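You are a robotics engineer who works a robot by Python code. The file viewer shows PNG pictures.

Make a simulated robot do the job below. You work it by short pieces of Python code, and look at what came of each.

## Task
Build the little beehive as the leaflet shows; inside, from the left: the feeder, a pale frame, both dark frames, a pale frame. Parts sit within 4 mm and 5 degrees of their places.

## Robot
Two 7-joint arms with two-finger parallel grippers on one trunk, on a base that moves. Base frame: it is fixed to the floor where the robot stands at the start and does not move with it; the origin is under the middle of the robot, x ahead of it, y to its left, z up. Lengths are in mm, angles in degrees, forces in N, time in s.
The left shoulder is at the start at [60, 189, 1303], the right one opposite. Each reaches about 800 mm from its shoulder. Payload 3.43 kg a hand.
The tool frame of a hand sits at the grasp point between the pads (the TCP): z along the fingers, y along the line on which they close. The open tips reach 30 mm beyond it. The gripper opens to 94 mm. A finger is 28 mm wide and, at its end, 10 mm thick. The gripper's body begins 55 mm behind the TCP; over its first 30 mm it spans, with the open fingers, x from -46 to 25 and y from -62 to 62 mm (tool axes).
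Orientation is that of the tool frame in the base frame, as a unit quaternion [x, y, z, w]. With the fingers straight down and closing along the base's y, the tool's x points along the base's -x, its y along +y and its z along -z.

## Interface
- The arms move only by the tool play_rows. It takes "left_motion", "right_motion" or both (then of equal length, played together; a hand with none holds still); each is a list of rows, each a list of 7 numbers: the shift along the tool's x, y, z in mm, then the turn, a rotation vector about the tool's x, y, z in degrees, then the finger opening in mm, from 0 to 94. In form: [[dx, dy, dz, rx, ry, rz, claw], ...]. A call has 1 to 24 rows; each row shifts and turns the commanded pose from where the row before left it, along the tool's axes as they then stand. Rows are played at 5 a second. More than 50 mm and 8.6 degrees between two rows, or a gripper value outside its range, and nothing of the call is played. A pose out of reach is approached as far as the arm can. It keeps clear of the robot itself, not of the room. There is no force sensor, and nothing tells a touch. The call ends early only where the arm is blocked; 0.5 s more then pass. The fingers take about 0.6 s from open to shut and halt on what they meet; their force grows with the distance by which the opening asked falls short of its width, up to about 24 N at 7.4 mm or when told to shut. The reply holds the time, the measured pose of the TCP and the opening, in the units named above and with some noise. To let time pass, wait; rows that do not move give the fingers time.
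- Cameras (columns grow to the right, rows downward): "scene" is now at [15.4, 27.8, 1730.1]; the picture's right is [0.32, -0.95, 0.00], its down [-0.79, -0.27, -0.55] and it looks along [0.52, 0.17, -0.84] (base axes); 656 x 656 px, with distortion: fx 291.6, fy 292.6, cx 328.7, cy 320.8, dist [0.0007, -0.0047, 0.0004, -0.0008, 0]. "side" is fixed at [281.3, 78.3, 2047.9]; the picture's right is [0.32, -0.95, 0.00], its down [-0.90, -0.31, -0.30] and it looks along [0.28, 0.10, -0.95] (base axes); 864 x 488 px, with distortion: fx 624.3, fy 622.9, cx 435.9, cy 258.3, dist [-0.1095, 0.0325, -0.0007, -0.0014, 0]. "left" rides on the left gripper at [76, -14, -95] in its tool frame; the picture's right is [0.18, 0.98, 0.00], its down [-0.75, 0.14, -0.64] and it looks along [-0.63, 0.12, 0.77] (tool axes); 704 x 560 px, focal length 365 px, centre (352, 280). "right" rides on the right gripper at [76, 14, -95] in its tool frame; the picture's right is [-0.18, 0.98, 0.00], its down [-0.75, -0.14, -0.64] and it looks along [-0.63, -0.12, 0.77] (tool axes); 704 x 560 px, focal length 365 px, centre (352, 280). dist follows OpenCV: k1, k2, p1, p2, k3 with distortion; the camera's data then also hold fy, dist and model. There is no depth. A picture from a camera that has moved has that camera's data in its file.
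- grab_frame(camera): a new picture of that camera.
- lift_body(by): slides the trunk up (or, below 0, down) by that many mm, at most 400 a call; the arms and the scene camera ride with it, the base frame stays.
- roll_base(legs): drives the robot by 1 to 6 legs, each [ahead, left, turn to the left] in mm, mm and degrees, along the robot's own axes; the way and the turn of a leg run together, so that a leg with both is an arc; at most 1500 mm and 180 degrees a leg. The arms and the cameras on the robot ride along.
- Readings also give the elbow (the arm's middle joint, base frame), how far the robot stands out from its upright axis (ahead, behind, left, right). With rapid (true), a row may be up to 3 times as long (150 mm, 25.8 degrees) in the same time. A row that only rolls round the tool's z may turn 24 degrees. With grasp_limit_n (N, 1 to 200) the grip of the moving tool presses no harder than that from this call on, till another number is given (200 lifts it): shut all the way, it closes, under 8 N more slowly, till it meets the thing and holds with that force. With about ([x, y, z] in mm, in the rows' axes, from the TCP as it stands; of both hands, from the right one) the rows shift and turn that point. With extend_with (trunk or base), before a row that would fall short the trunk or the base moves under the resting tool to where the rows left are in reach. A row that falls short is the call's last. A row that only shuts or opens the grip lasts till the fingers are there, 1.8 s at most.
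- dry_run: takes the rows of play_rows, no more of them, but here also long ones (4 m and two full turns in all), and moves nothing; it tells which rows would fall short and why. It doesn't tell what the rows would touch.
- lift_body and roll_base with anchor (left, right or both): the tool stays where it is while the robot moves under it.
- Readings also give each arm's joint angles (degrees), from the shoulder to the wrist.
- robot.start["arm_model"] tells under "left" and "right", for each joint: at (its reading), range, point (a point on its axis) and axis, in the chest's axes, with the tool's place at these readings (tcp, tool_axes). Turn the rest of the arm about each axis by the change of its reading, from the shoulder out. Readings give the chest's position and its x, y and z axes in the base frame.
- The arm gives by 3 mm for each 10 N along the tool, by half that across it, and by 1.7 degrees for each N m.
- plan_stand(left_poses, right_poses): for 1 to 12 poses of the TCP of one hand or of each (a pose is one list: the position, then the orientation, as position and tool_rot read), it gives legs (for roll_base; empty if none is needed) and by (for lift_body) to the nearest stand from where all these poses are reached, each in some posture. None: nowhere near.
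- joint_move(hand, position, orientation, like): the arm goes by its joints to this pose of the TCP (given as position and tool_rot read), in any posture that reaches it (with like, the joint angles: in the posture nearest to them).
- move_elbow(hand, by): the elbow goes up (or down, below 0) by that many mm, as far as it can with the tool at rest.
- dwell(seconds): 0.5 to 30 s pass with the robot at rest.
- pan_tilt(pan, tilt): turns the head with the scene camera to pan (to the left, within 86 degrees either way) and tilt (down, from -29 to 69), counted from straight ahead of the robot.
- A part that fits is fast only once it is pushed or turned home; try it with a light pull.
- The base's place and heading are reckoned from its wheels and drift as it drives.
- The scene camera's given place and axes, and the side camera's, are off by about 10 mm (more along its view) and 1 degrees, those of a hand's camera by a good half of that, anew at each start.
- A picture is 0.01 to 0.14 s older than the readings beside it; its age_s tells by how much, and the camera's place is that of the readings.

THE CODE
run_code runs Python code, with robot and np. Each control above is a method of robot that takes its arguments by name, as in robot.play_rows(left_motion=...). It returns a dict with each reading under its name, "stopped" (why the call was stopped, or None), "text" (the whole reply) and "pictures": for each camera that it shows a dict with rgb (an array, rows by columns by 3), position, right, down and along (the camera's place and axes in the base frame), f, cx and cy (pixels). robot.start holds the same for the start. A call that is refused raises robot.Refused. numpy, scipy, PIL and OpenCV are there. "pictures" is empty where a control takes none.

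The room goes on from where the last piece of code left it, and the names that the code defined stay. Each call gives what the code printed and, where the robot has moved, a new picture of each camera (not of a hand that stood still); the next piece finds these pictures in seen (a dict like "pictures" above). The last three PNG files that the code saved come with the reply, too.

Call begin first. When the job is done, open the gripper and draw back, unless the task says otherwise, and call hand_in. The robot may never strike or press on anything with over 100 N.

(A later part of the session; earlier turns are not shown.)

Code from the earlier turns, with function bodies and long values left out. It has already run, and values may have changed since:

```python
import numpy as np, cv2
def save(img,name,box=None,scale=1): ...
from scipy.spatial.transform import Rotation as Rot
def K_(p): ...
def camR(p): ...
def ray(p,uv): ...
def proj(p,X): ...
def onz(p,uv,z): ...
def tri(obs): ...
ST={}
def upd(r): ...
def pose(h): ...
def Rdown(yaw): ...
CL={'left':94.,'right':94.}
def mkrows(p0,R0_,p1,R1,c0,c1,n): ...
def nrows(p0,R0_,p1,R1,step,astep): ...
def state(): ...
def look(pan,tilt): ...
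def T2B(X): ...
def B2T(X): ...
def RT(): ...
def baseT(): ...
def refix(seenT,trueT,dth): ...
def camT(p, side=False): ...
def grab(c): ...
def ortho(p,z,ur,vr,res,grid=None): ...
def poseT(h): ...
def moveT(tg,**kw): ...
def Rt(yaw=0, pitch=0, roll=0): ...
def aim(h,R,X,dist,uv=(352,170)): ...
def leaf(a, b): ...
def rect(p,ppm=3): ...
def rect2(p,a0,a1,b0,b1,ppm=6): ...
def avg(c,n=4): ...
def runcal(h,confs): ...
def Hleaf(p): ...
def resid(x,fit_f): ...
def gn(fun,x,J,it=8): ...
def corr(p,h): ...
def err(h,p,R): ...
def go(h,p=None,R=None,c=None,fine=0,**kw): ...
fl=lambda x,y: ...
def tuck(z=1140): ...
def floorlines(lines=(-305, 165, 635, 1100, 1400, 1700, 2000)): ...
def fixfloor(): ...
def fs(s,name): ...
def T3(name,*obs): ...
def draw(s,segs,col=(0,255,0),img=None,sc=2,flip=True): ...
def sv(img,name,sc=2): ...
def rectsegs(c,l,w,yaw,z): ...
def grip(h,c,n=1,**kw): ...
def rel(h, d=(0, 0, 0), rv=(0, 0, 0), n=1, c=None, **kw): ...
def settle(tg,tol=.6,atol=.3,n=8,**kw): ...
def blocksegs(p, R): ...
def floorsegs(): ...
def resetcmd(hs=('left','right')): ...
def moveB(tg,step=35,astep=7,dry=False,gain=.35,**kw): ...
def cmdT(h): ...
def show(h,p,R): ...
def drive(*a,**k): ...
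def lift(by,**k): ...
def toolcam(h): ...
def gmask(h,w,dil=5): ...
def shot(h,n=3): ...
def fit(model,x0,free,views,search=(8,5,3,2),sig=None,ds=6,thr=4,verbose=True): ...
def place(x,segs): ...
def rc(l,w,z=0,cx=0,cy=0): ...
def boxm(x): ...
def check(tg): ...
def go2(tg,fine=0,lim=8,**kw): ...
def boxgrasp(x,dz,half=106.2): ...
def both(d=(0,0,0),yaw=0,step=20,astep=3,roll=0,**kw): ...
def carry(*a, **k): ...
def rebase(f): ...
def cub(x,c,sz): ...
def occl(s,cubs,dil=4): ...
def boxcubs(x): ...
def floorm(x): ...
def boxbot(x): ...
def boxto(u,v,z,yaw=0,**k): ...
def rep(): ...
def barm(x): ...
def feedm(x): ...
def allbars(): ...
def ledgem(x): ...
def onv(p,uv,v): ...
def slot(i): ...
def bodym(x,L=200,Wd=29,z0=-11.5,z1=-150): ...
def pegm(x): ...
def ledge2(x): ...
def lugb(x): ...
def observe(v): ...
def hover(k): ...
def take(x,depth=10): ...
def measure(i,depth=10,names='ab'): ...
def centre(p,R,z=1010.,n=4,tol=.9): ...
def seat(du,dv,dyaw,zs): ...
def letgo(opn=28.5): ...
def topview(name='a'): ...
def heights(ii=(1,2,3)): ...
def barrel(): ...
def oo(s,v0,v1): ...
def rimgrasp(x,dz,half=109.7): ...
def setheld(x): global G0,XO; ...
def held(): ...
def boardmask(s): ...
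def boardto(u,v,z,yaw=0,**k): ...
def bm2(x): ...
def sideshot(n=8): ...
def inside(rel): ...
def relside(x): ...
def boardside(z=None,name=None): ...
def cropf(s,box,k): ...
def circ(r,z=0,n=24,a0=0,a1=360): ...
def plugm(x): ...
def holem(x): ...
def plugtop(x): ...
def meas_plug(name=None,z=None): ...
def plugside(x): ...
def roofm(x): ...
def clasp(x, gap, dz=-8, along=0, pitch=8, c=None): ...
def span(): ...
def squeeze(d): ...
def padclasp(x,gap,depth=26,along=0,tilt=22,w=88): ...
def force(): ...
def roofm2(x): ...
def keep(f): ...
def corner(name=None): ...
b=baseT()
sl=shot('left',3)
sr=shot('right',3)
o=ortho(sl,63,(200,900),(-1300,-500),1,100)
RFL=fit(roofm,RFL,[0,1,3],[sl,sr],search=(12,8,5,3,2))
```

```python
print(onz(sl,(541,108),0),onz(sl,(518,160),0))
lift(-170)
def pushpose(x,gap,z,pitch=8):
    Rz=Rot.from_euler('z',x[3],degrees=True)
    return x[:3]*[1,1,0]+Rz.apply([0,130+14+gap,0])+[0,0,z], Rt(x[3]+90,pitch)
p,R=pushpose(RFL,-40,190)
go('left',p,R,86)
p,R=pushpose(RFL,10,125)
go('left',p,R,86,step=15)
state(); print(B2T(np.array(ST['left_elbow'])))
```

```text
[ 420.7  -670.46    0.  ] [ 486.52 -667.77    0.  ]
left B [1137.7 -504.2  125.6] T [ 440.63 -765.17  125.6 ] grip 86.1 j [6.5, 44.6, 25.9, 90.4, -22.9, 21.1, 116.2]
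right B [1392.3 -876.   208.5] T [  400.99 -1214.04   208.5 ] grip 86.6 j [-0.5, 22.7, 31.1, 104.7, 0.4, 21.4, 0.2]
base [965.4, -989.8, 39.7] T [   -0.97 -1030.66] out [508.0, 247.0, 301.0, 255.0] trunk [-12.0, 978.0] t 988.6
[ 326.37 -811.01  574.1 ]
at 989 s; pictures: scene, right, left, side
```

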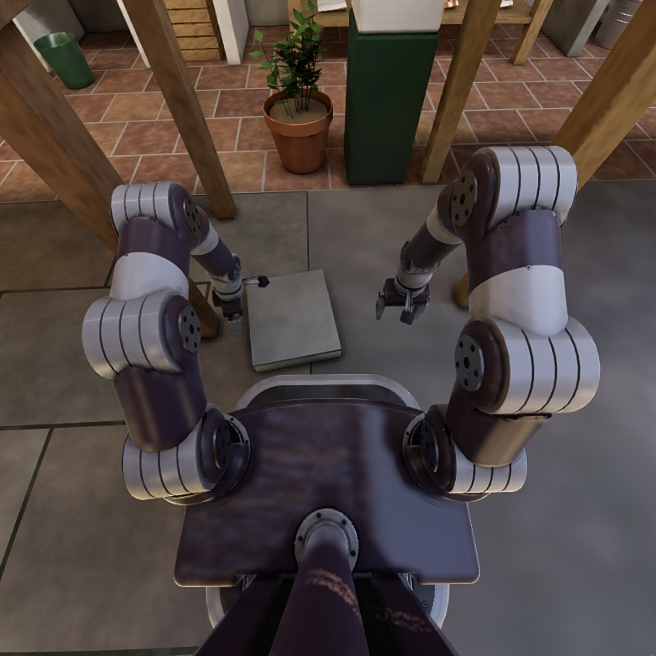

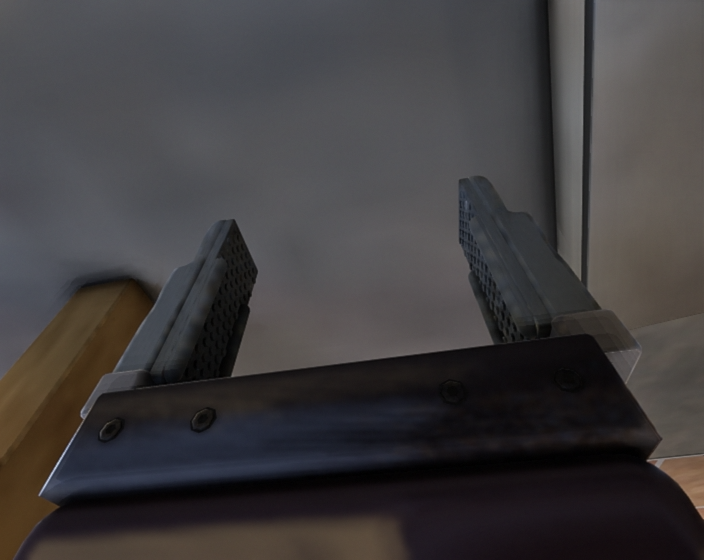

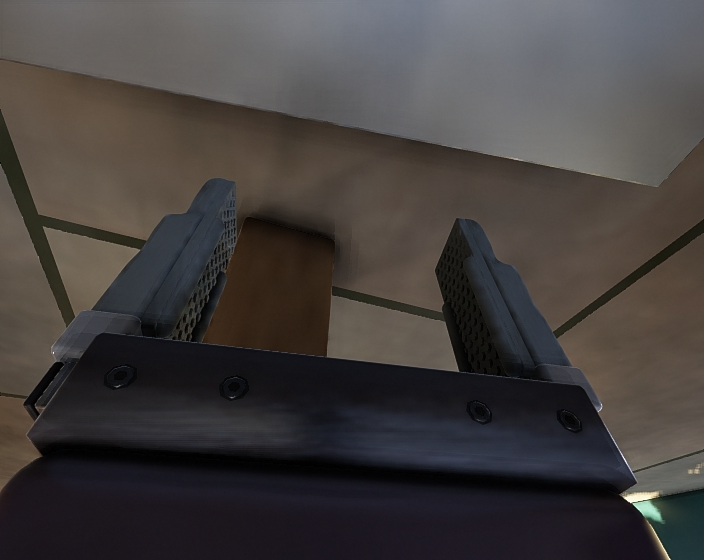

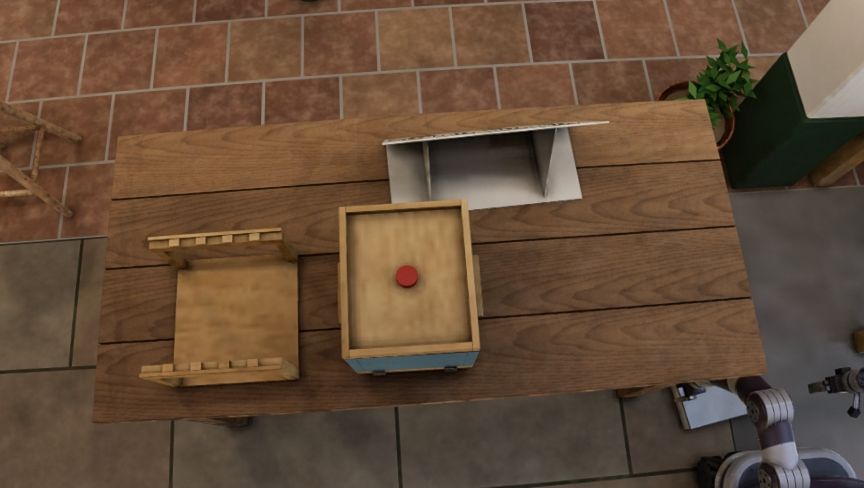

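```python
p,R=pushpose(RFL,10,62)
go('left',p,R,86,step=12)
x=RFL.copy(); x[1]-=20
go('left',*pushpose(x,0,62),86,step=8)
x[:2]=[470,-1035]; x[3]=0
go('left',*pushpose(x,0,62),86,step=10,astep=1.5)
go('left',*pushpose(x,15,62),86,step=10)
go('left',*pushpose(x,15,200),86,step=25)
go('left',[440,-900,230],Rt(0),86)
sl=shot('left',3);sr=shot('right',3);sc=shot('scene',2)
RFL=fit(roofm,x,[0,1,3],[sl,sr],search=(25,12,8,5,3,2))
sv(draw(sl,roofm(RFL)),'b.png')
state()
```

```text
fit [  488.8  -1041.61    63.       6.84     0.       0.     300.     260.  ] n 118 inl 95 med 0.26
left B [1223.  -609.6  229.7] T [ 439.53 -900.76  229.7 ] grip 86.1 j [-9.2, 29.4, 21.6, 99.2, 0.0, 29.4, 9.0]
right B [1392.4 -876.   208.5] T [  401.06 -1214.1    208.5 ] grip 86.6 j [-0.5, 22.7, 31.1, 104.7, 0.4, 21.4, 0.2]
base [965.4, -989.8, 39.7] T [   -0.97 -1030.66] out [491.0, 247.0, 264.0, 255.0] trunk [-12.0, 978.0] t 999.6
at 1000 s; pictures: scene, left, side, b.png
```

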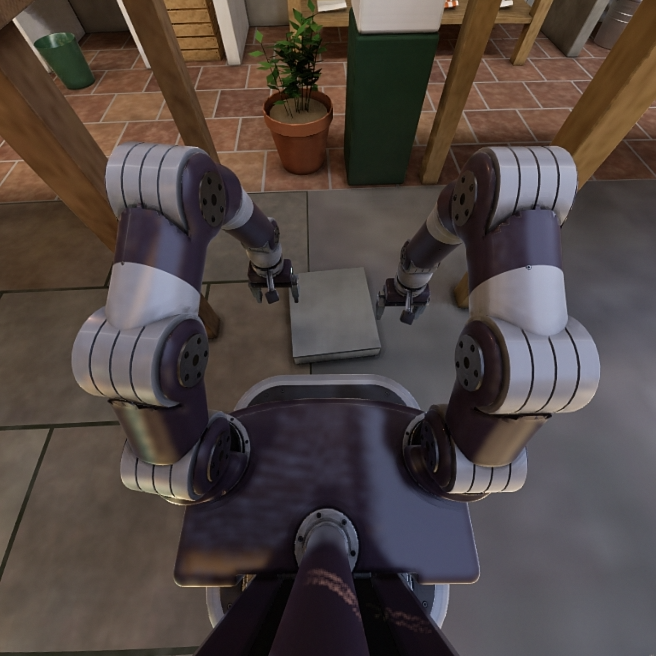

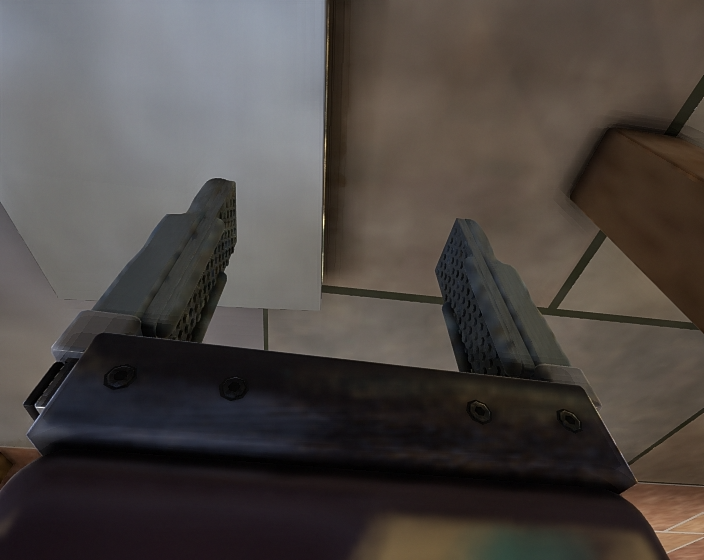

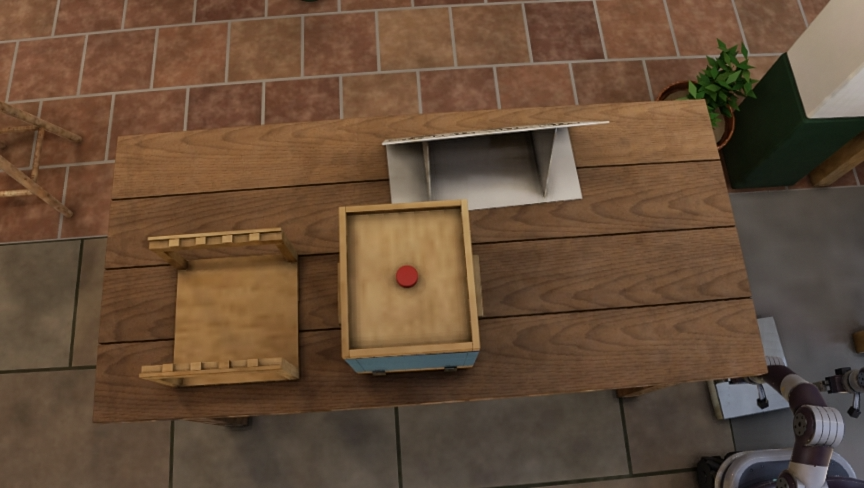

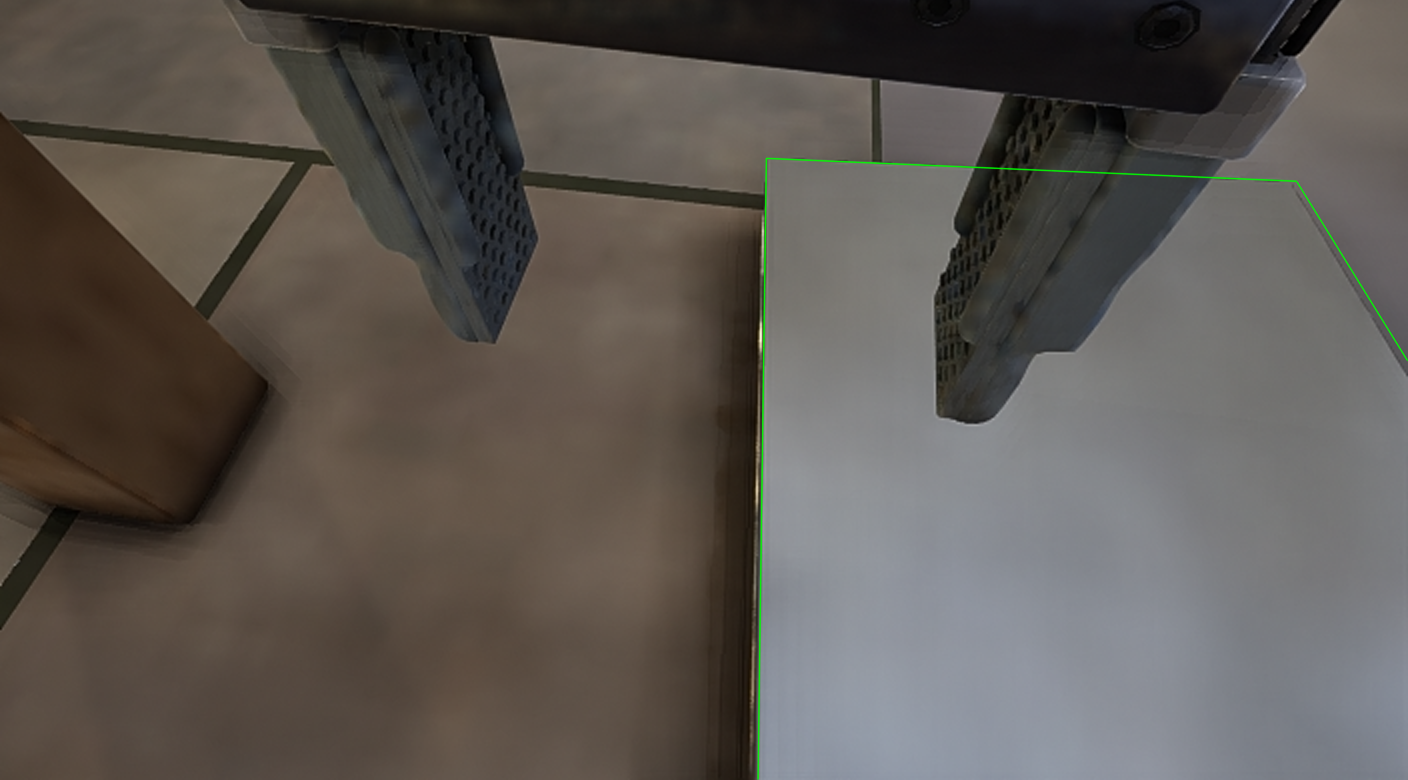

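```python
RFL[1]+=1
go2(padclasp(RFL,8,depth=-80,w=86))
go2(padclasp(RFL,6,depth=-12,w=86),fine=1)
sl=shot('left',3);sr=shot('right',3)
X=fit(roofm,RFL,[0,1,3],[sl,sr],search=(8,5,3,2))
sv(draw(sl,roofm(X)),'a.png');sv(draw(sr,roofm(X)),'b.png')
state()
```

```text
fit [  487.17 -1041.48    63.       7.05     0.       0.     300.     260.  ] n 84 inl 58 med 0.66
left B [1271.7 -613.1  120.7] T [ 474.91 -934.4   120.7 ] grip 86.1 j [-2.6, 47.8, 30.4, 80.4, 53.0, 27.6, -39.5]
right B [1428.3 -760.2  120.4] T [  502.37 -1147.49   120.4 ] grip 86.6 j [1.0, 53.7, 27.1, 69.9, 36.8, 38.1, -38.6]
base [965.3, -989.8, 39.7] T [   -1.04 -1030.6 ] out [568.0, 247.0, 257.0, 255.0] trunk [-18.0, 972.0] t 1002.9
at 1003 s; pictures: scene, right, left, side, a.png, b.png
```

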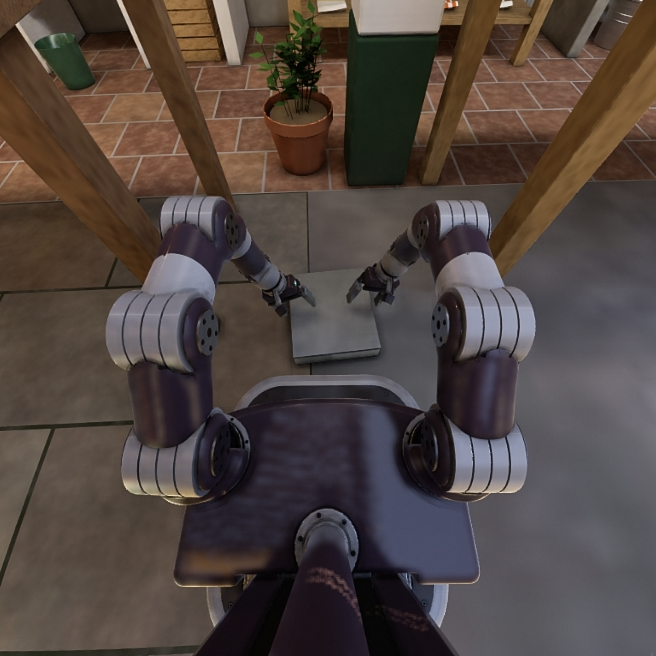

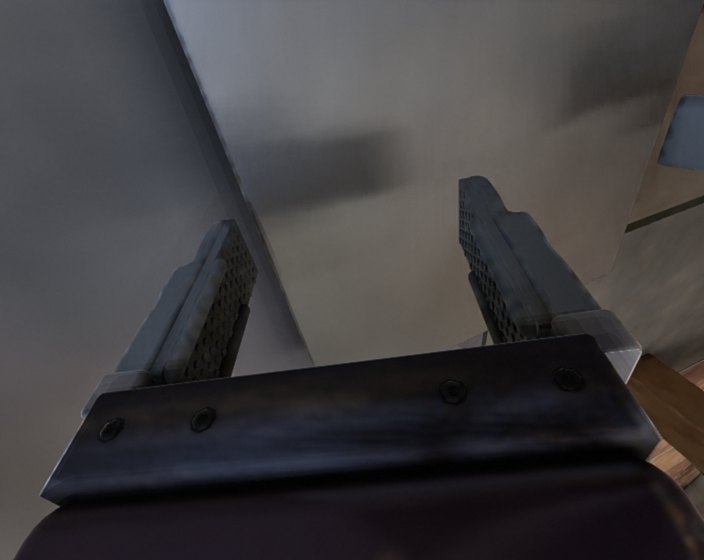

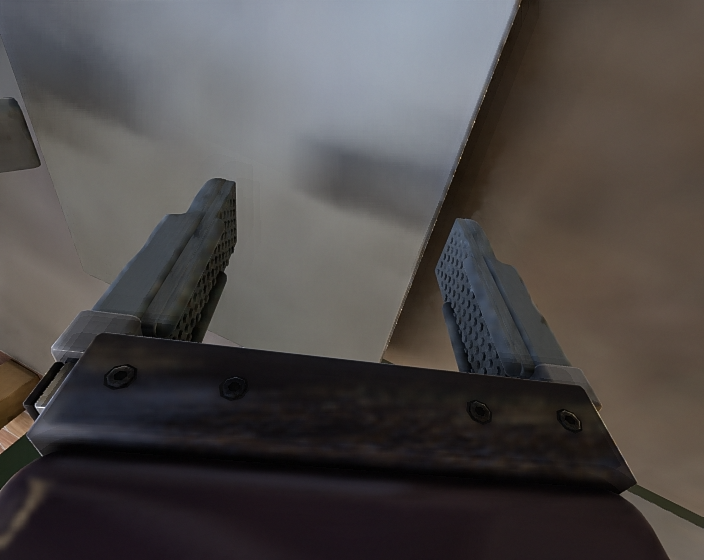

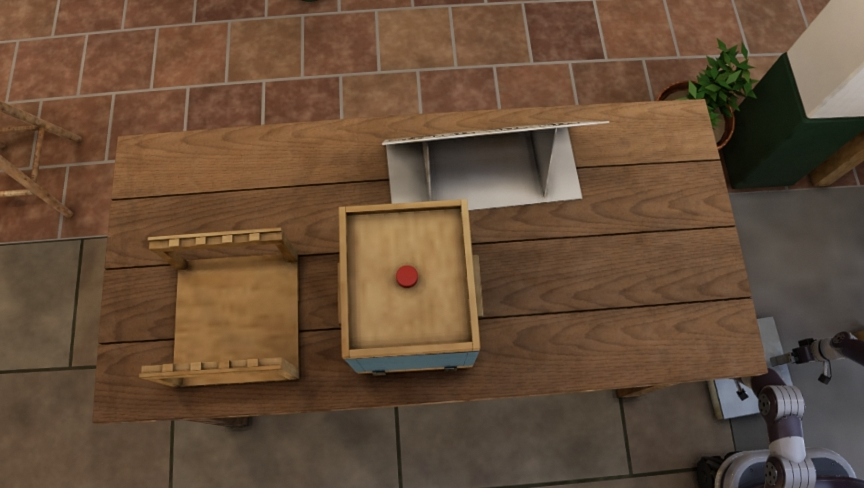

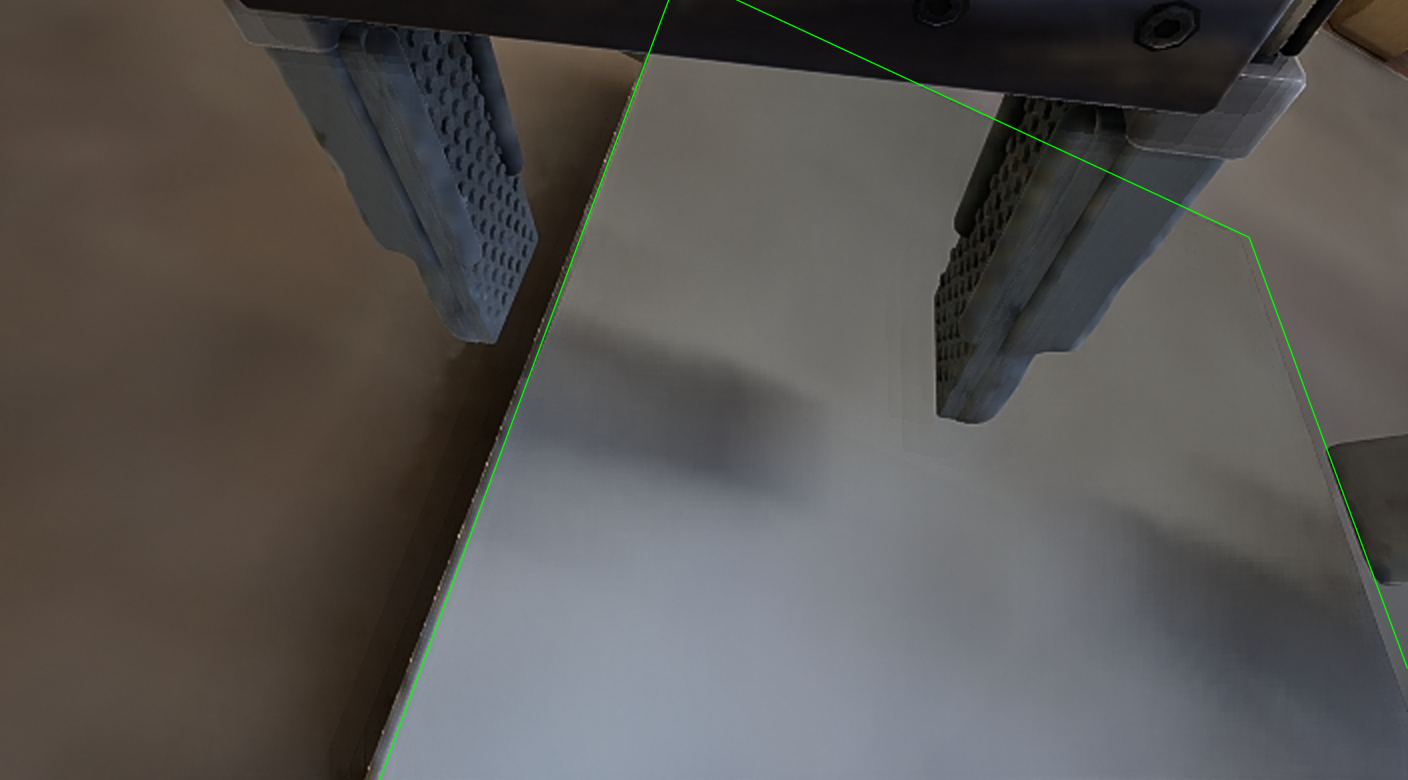

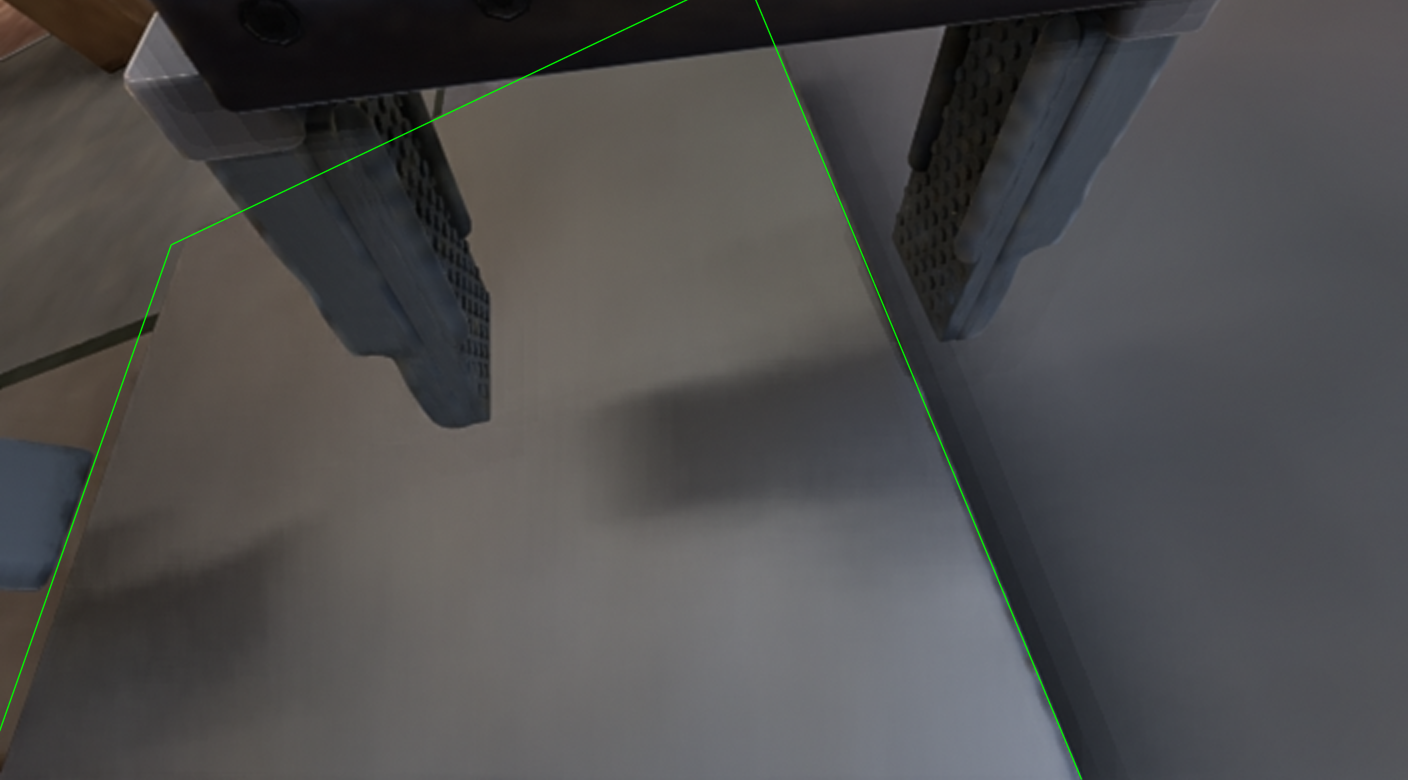

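```python
X=fit(roofm,RFL,[0,1,2,3],[sl,sr],search=(8,5,3,2),ds=3)
X2=fit(roofm,[488,-1041,58,7,0,0,300,260],[0,1,2,3],[sl,sr],search=(5,3,2),ds=3)
sv(draw(sl,roofm(X2)),'a.png');sv(draw(sr,roofm(X2)),'b.png')
sc=shot('scene',4)
save(sc['rgb'],'c.png',(250,240,420,390),6)
```

```text
fit [  493.19 -1040.27    58.91     6.41     0.       0.     300.     260.  ] n 223 inl 182 med 0.27
fit [  493.01 -1040.92    59.06     6.95     0.       0.     300.     260.  ] n 231 inl 203 med 0.29
at 1003 s; pictures: a.png, b.png, c.png
```

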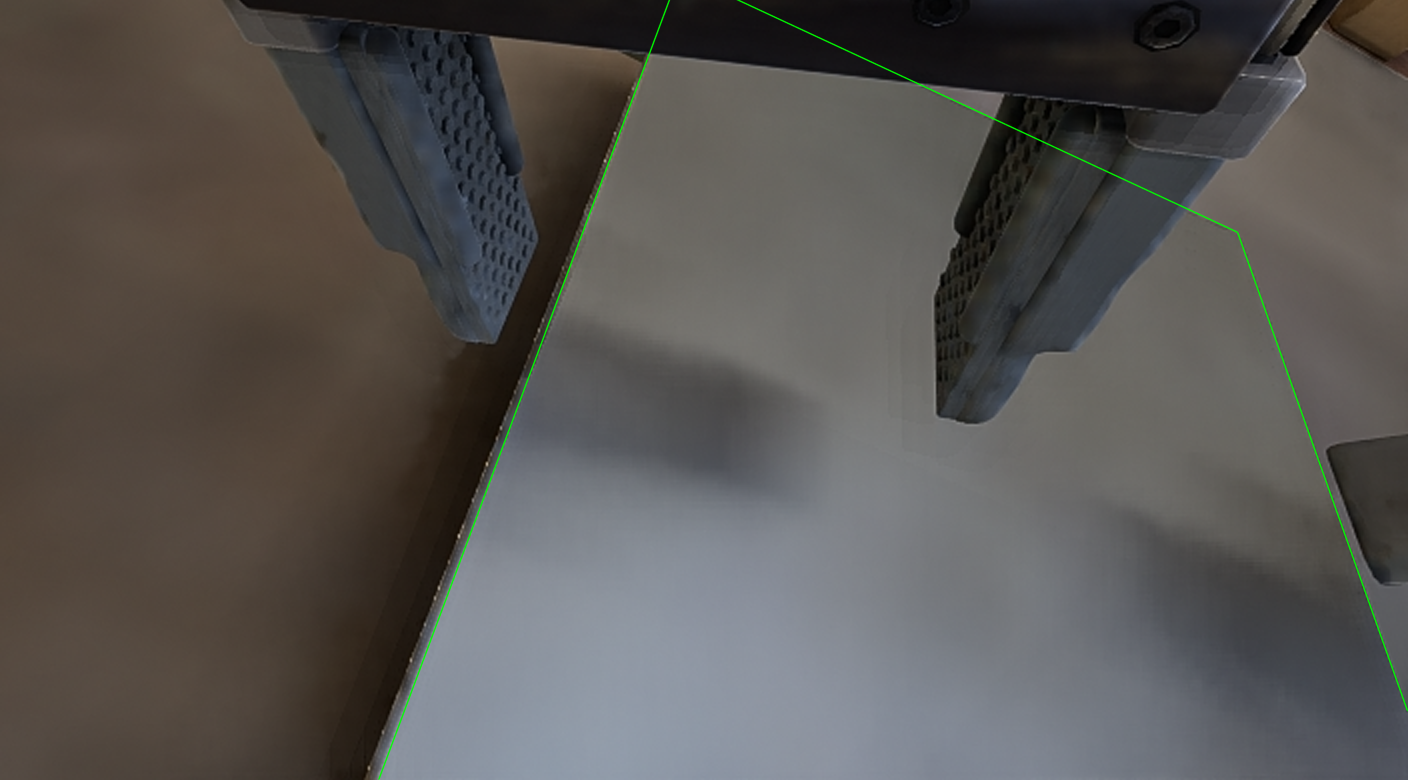

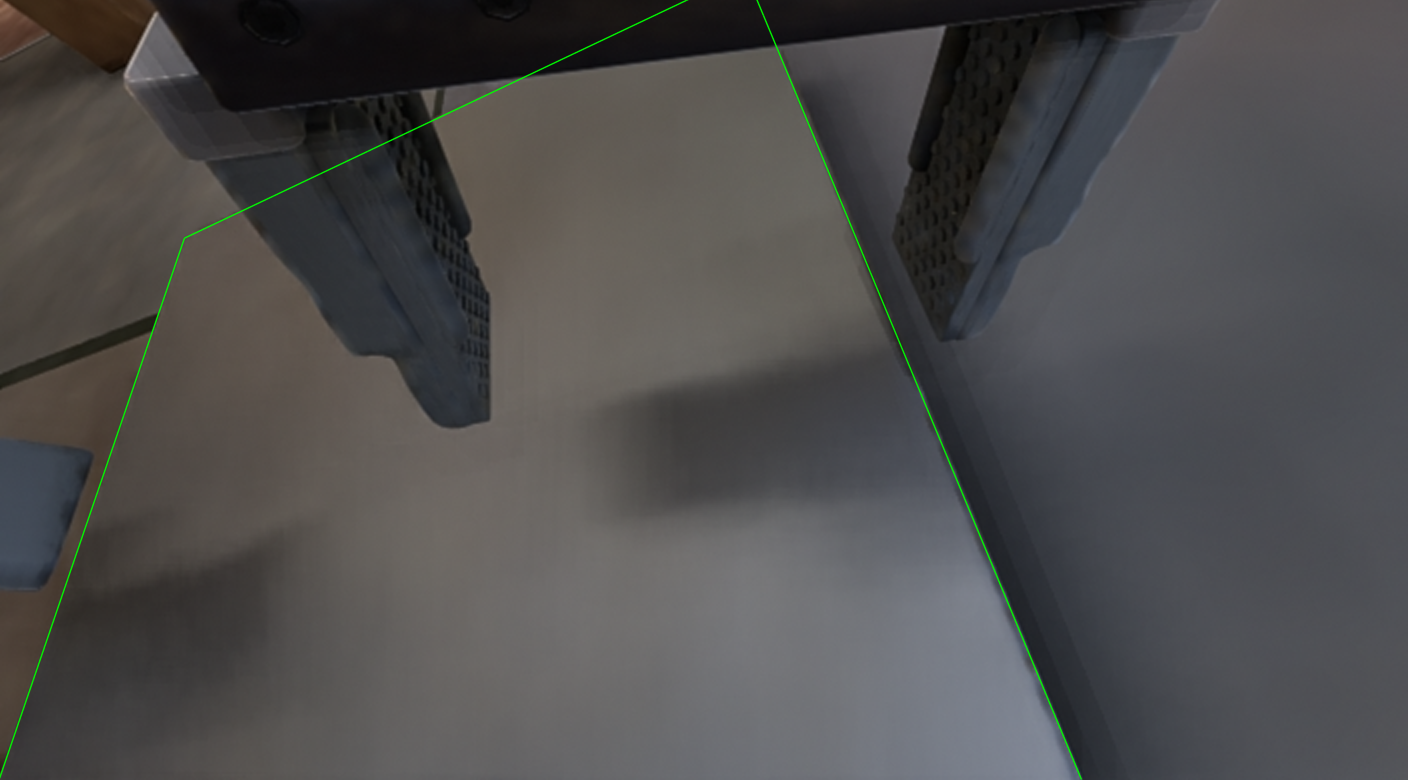

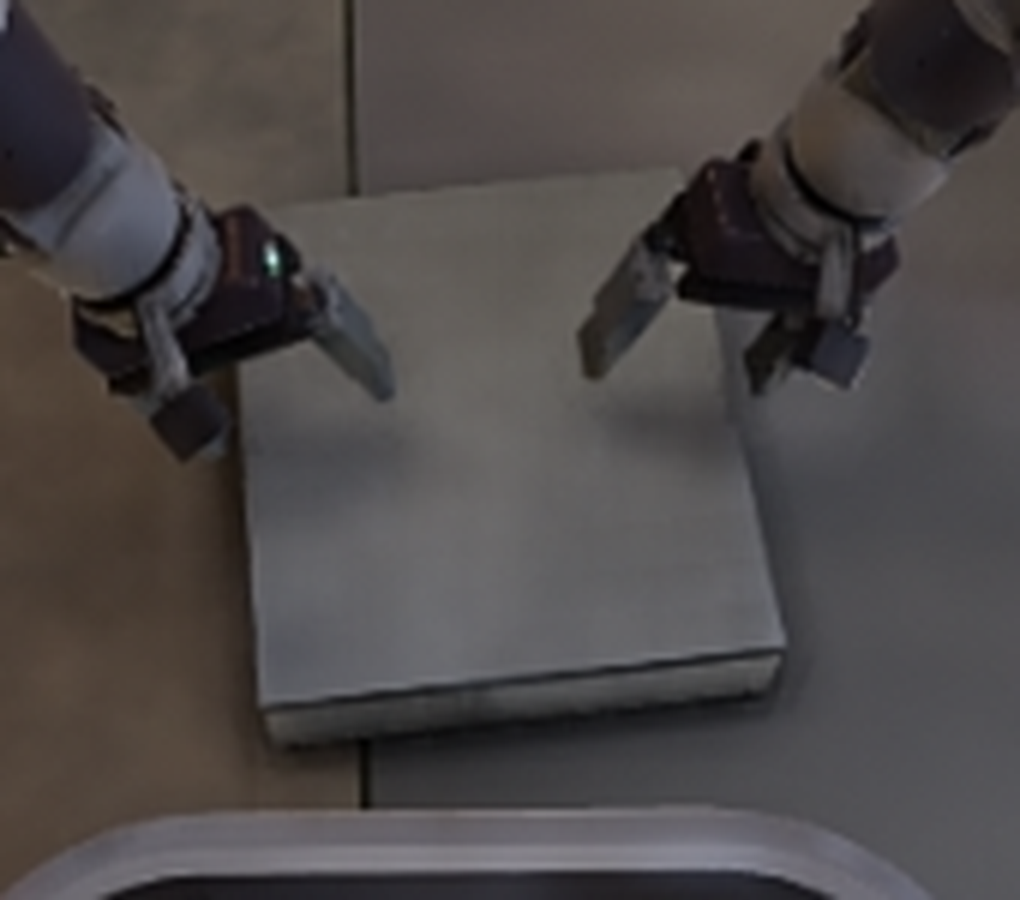

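```python
RF=np.array([492,-1040.8,60,6.8,0,0,300,260.])
go2(padclasp(RF,6,depth=25,w=86),step=10,fine=1)
W0={h:ST[h+'_grip_width']-CL[h] for h in('left','right')}
print(W0,span(),force())
for i in range(12):
    f=force()
    if np.mean(f)>=31: break
    s=squeeze(2.5 if np.mean(f)<18 else 1.5); print(s,force())
setheld(RF)
corner('a.png')
state()
```

```text
{'left': 0.09999999999999432, 'right': 0.5999999999999943} (np.float64(217.1), np.float64(216.0), np.float64(1.0)) [1, 4]
(np.float64(210.6), np.float64(211.0), np.float64(-0.4)) [1, 4]
(np.float64(205.4), np.float64(206.0), np.float64(-0.7)) [1, 4]
(np.float64(201.7), np.float64(201.0), np.float64(0.7)) [1, 5]
(np.float64(198.4), np.float64(196.0), np.float64(2.3)) [6, 12]
(np.float64(197.6), np.float64(191.0), np.float64(6.6)) [14, 21]
(np.float64(193.8), np.float64(186.0), np.float64(7.7)) [23, 25]
(np.float64(193.0), np.float64(183.0), np.float64(10.0)) [28, 28]
(np.float64(192.6), np.float64(180.0), np.float64(12.6)) [33, 32]
roof rel z -1.0 pitch -1.18 roll 0.07 force [33, 32] span 192.6 held [  492.  -1040.8    60.      6.8]
left B [1282.5 -617.9   78.6] T [ 480.2  -944.97   78.6 ] grip 91.1 j [-5.1, 55.0, 30.3, 74.8, 53.2, 24.5, -38.4]
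right B [1422.3 -750.4   79.7] T [  503.96 -1136.11    79.7 ] grip 91.0 j [-1.3, 60.1, 27.0, 65.5, 36.9, 34.5, -37.1]
base [965.4, -989.8, 39.7] T [   -0.97 -1030.66] out [568.0, 247.0, 260.0, 256.0] trunk [-18.0, 972.0] t 1009.9
at 1010 s; pictures: scene, right, left, side, a.png
```

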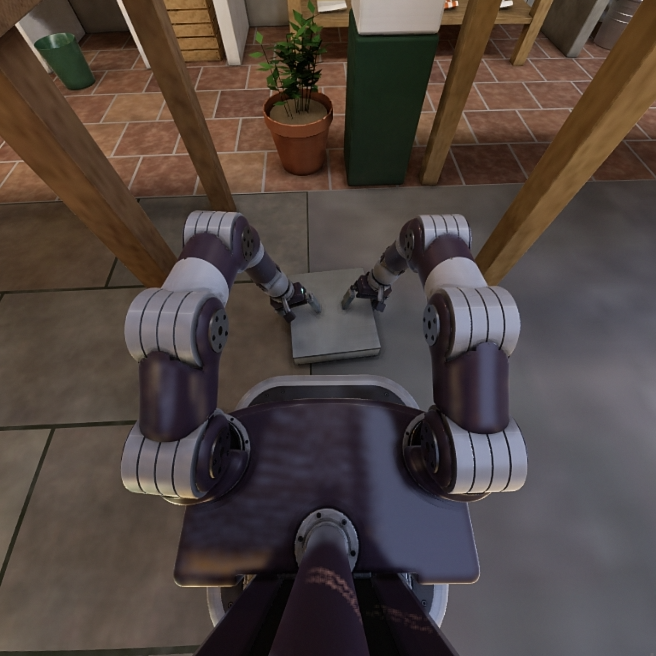

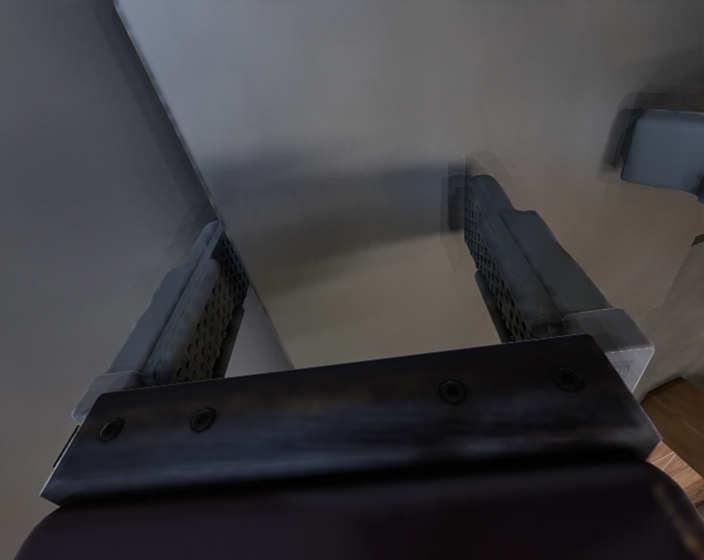

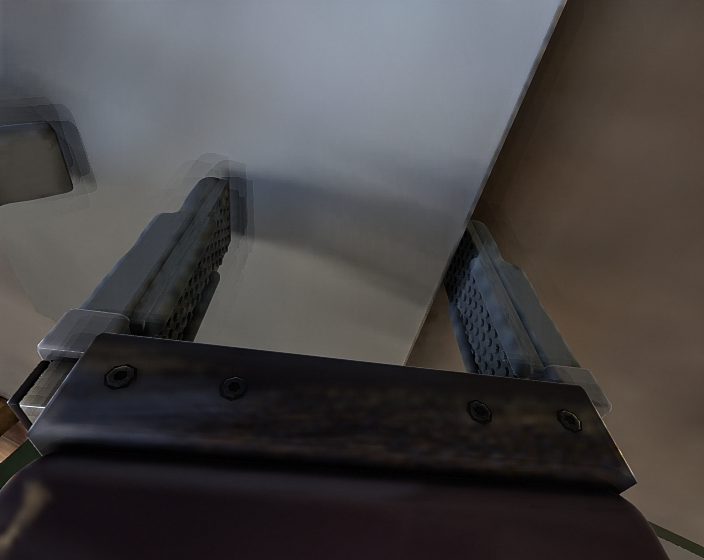

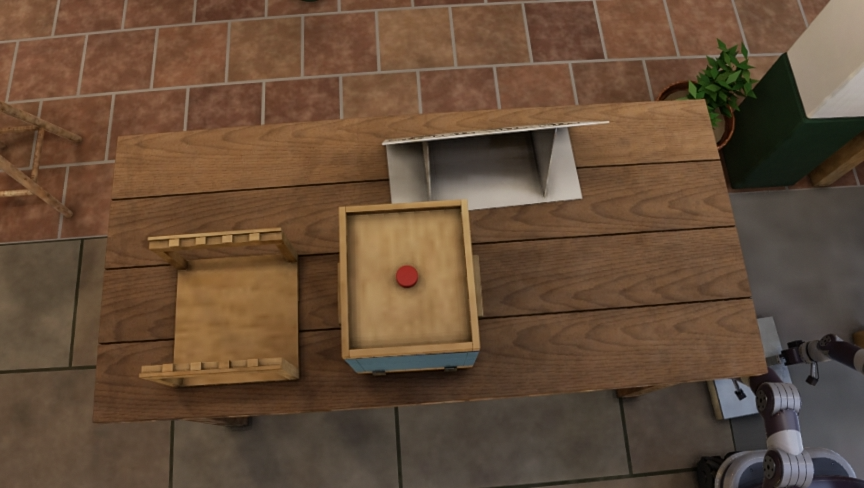

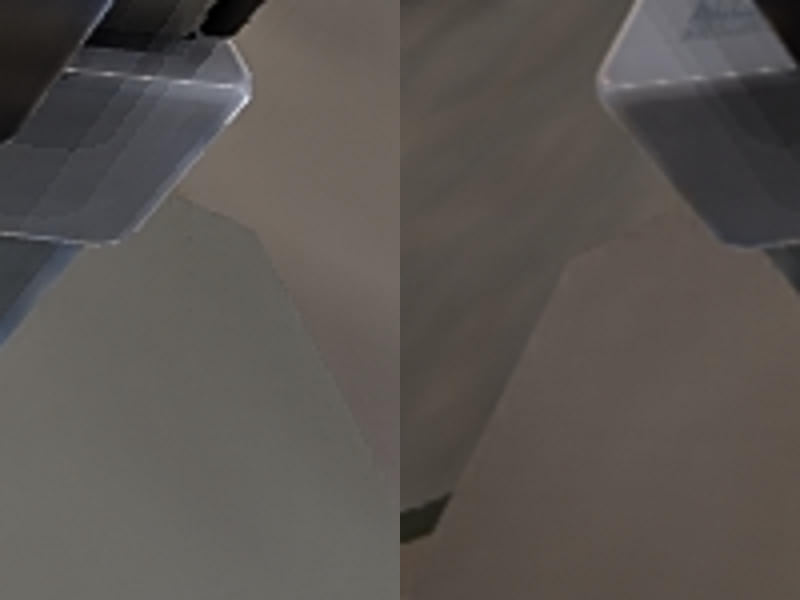

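```python
both((0,0,15),step=5)
corner()
b=baseT()
boardto(b[0]+465,b[1],75,b[2],step=10)
corner()
def leg(a,l,t=0,**k):
    t0=ST['time_s']
    r=keep(lambda: robot.roll_base(legs=[[float(a),float(l),float(t)]],**k))
    print('leg',a,l,t,'dt %.1f'%(ST['time_s']-t0),'base',baseT(),'force',force(),'span',float(span()[0]),[x for x in r['text'].split('\n') if len(x)>90])
    if min(force())<20: raise RuntimeError('squeeze lost')
    return r
r=leg(0,-40); print(r['text'])
corner('a.png')
```

```text
roof rel z 1.1 pitch -0.21 roll -0.83 force [34, 31] span 191.7 held [  492.04 -1039.41    73.25     6.96]
board [  462.95 -1030.57    74.7      0.02     0.       0.12]
roof rel z 2.6 pitch 1.57 roll -0.20 force [36, 36] span 193.3 held [  462.95 -1030.57    74.7      0.02]
leg 0 -40 0 dt 1.6 base [   -3.42 -1071.89     0.45] force [36, 36] span 192.1 []
time_s: 1013.9
left_position: [1288.7, -651.5, 94.0]
left_tool_rot: [-0.332, 0.927, -0.164, 0.061]
left_grip_width: 91.6
left_joint angles: [-3.7, 50.8, 32.1, 77.9, 50.3, 26.5, -43.5]
left_elbow: [1141.8, -670.2, 533.7]
right_position: [1410.7, -799.9, 93.3]
right_tool_rot: [-0.331, 0.928, 0.164, -0.056]
right_grip_width: 91.6
right_joint angles: [-2.7, 48.8, 35.8, 75.6, 49.2, 26.7, -42.6]
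right_elbow: [1364.1, -938.6, 531.0]
trunk travel left (down, up): [-18.0, 972.0]
robot x, y, heading: [989.7, -1023.2, 39.9]
stands out: [521.0, 247.0, 265.0, 261.0]
chest position: [988.4, -1022.1, 446.1]
chest axes: [[0.7685, 0.6398, -0.0031], [-0.6398, 0.7685, 0.0006], [0.0027, 0.0016, 1.0]]
head pan, tilt: [-0.1, 62.0]
roof rel z 2.8 pitch 1.87 roll 0.13 force [36, 36] span 192.1 held [  463.48 -1071.16    74.5     -0.31]
at 1014 s; pictures: scene, right, left, side, a.png
```

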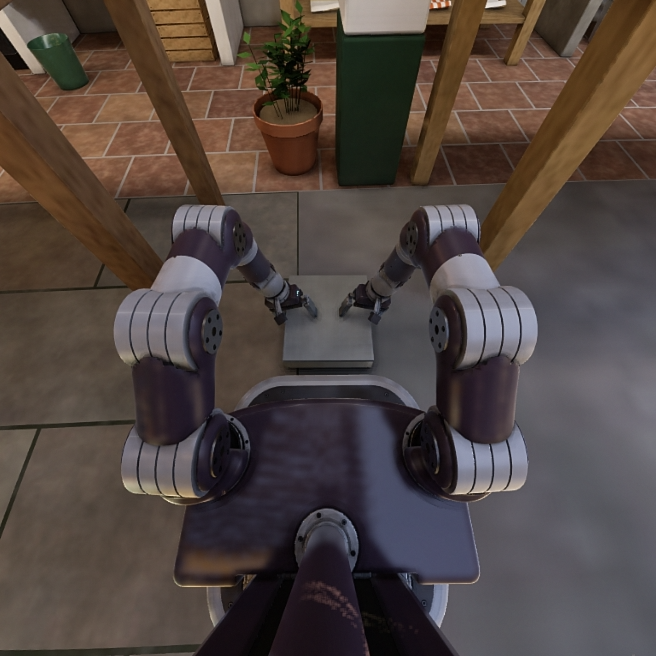

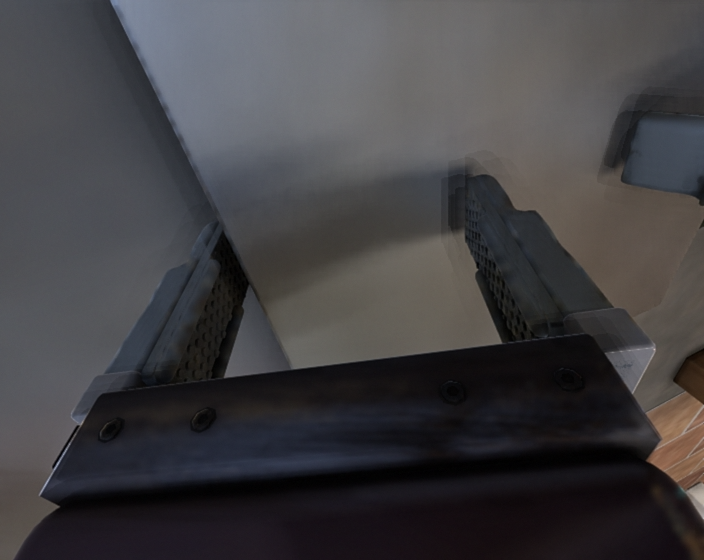

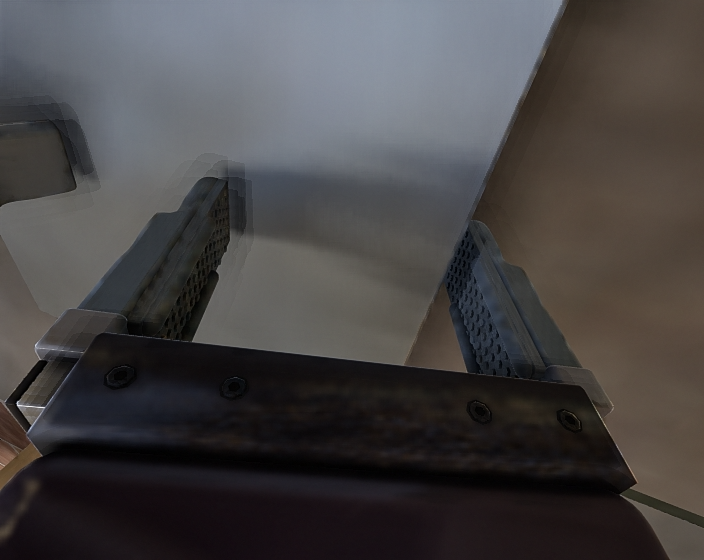

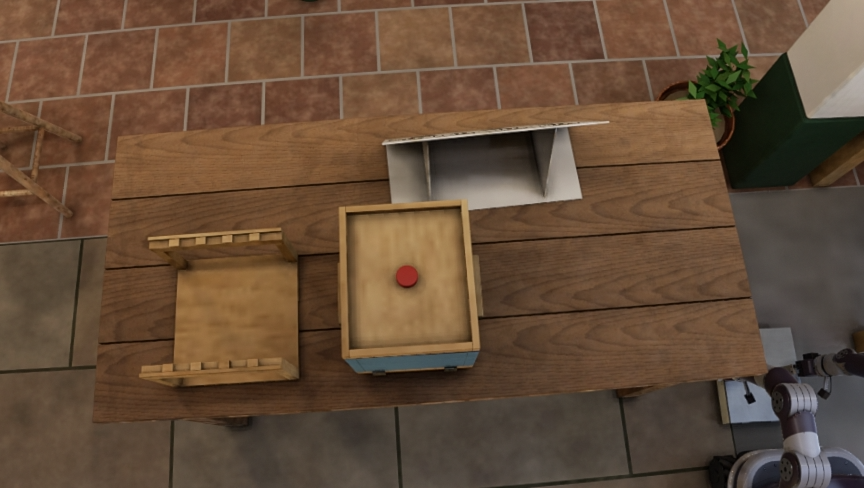

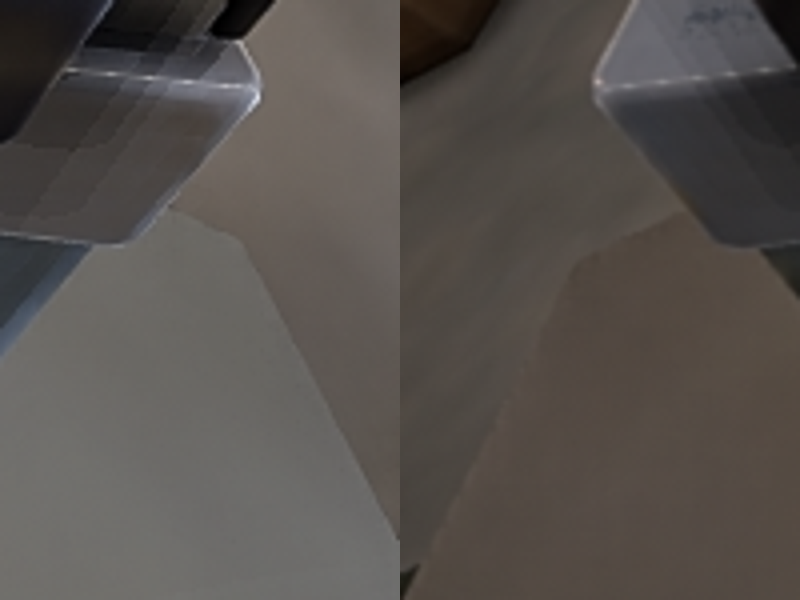

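```python
leg(0,60); leg(0,-120); leg(0,120); leg(0,-60); leg(-60,0); leg(60,0)
corner()
keep(lambda: robot.dwell(seconds=20)); print(force(),span())
corner('a.png')
```

```text
leg 0 60 0 dt 2.3 base [   -1.71 -1010.63     0.05] force [36, 36] span 192.1 []
leg 0 -120 0 dt 3.2 base [   -5.86 -1127.26     0.45] force [36, 36] span 193.5 []
leg 0 120 0 dt 3.2 base [   -5.62 -1009.87     0.45] force [36, 36] span 191.7 []
leg 0 -60 0 dt 2.3 base [   -5.26 -1073.49     0.35] force [36, 36] span 191.4 []
leg -60 0 0 dt 1.1 base [  -62.88 -1070.49     0.45] force [36, 36] span 191.7 []
leg 60 0 0 dt 1.0 base [   -4.84 -1073.45     0.65] force [36, 36] span 191.8 []
roof rel z -2.0 pitch -0.42 roll -0.08 force [36, 36] span 191.8 held [  461.27 -1071.8     75.55     0.31]
[36, 36] (np.float64(193.2), np.float64(179.9), np.float64(13.2))
roof rel z 0.0 pitch -0.34 roll -0.17 force [36, 36] span 193.2 held [  462.46 -1071.61    73.6      0.43]
at 1047 s; pictures: scene, side, a.png
```

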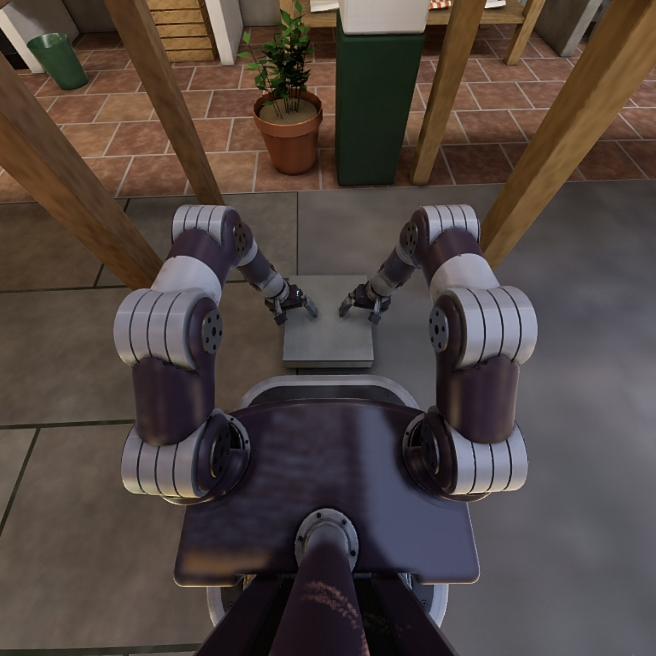

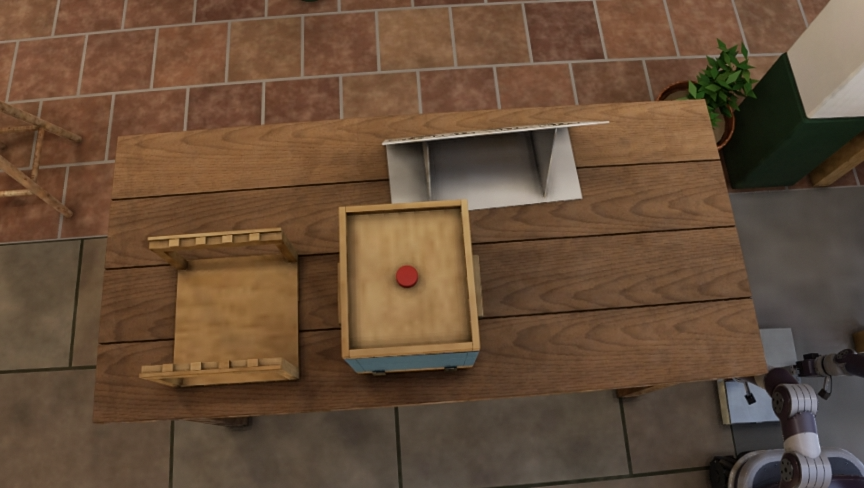

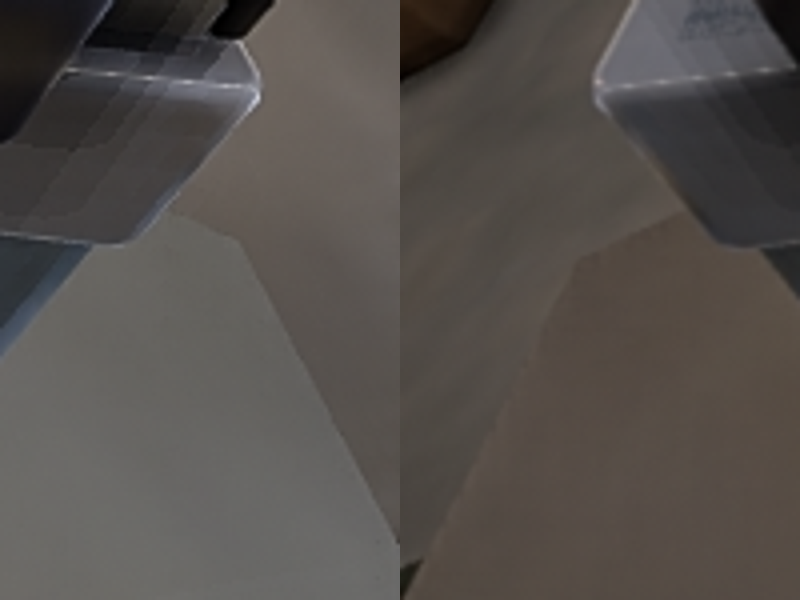

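```python
both((0,0,-4),step=4); print(force(),span())
both((0,30,0),step=10); print(force(),span())
both((0,-30,0),step=10); print(force(),span())
corner('a.png')
```

```text
[36, 36] (np.float64(193.2), np.float64(179.9), np.float64(13.3))
[37, 37] (np.float64(190.8), np.float64(179.9), np.float64(10.9))
[39, 36] (np.float64(192.0), np.float64(179.9), np.float64(12.1))
roof rel z -0.5 pitch 0.11 roll 0.14 force [39, 36] span 192.0 held [  461.82 -1071.21    71.05     0.22]
at 1050 s; pictures: scene, right, left, side, a.png
```

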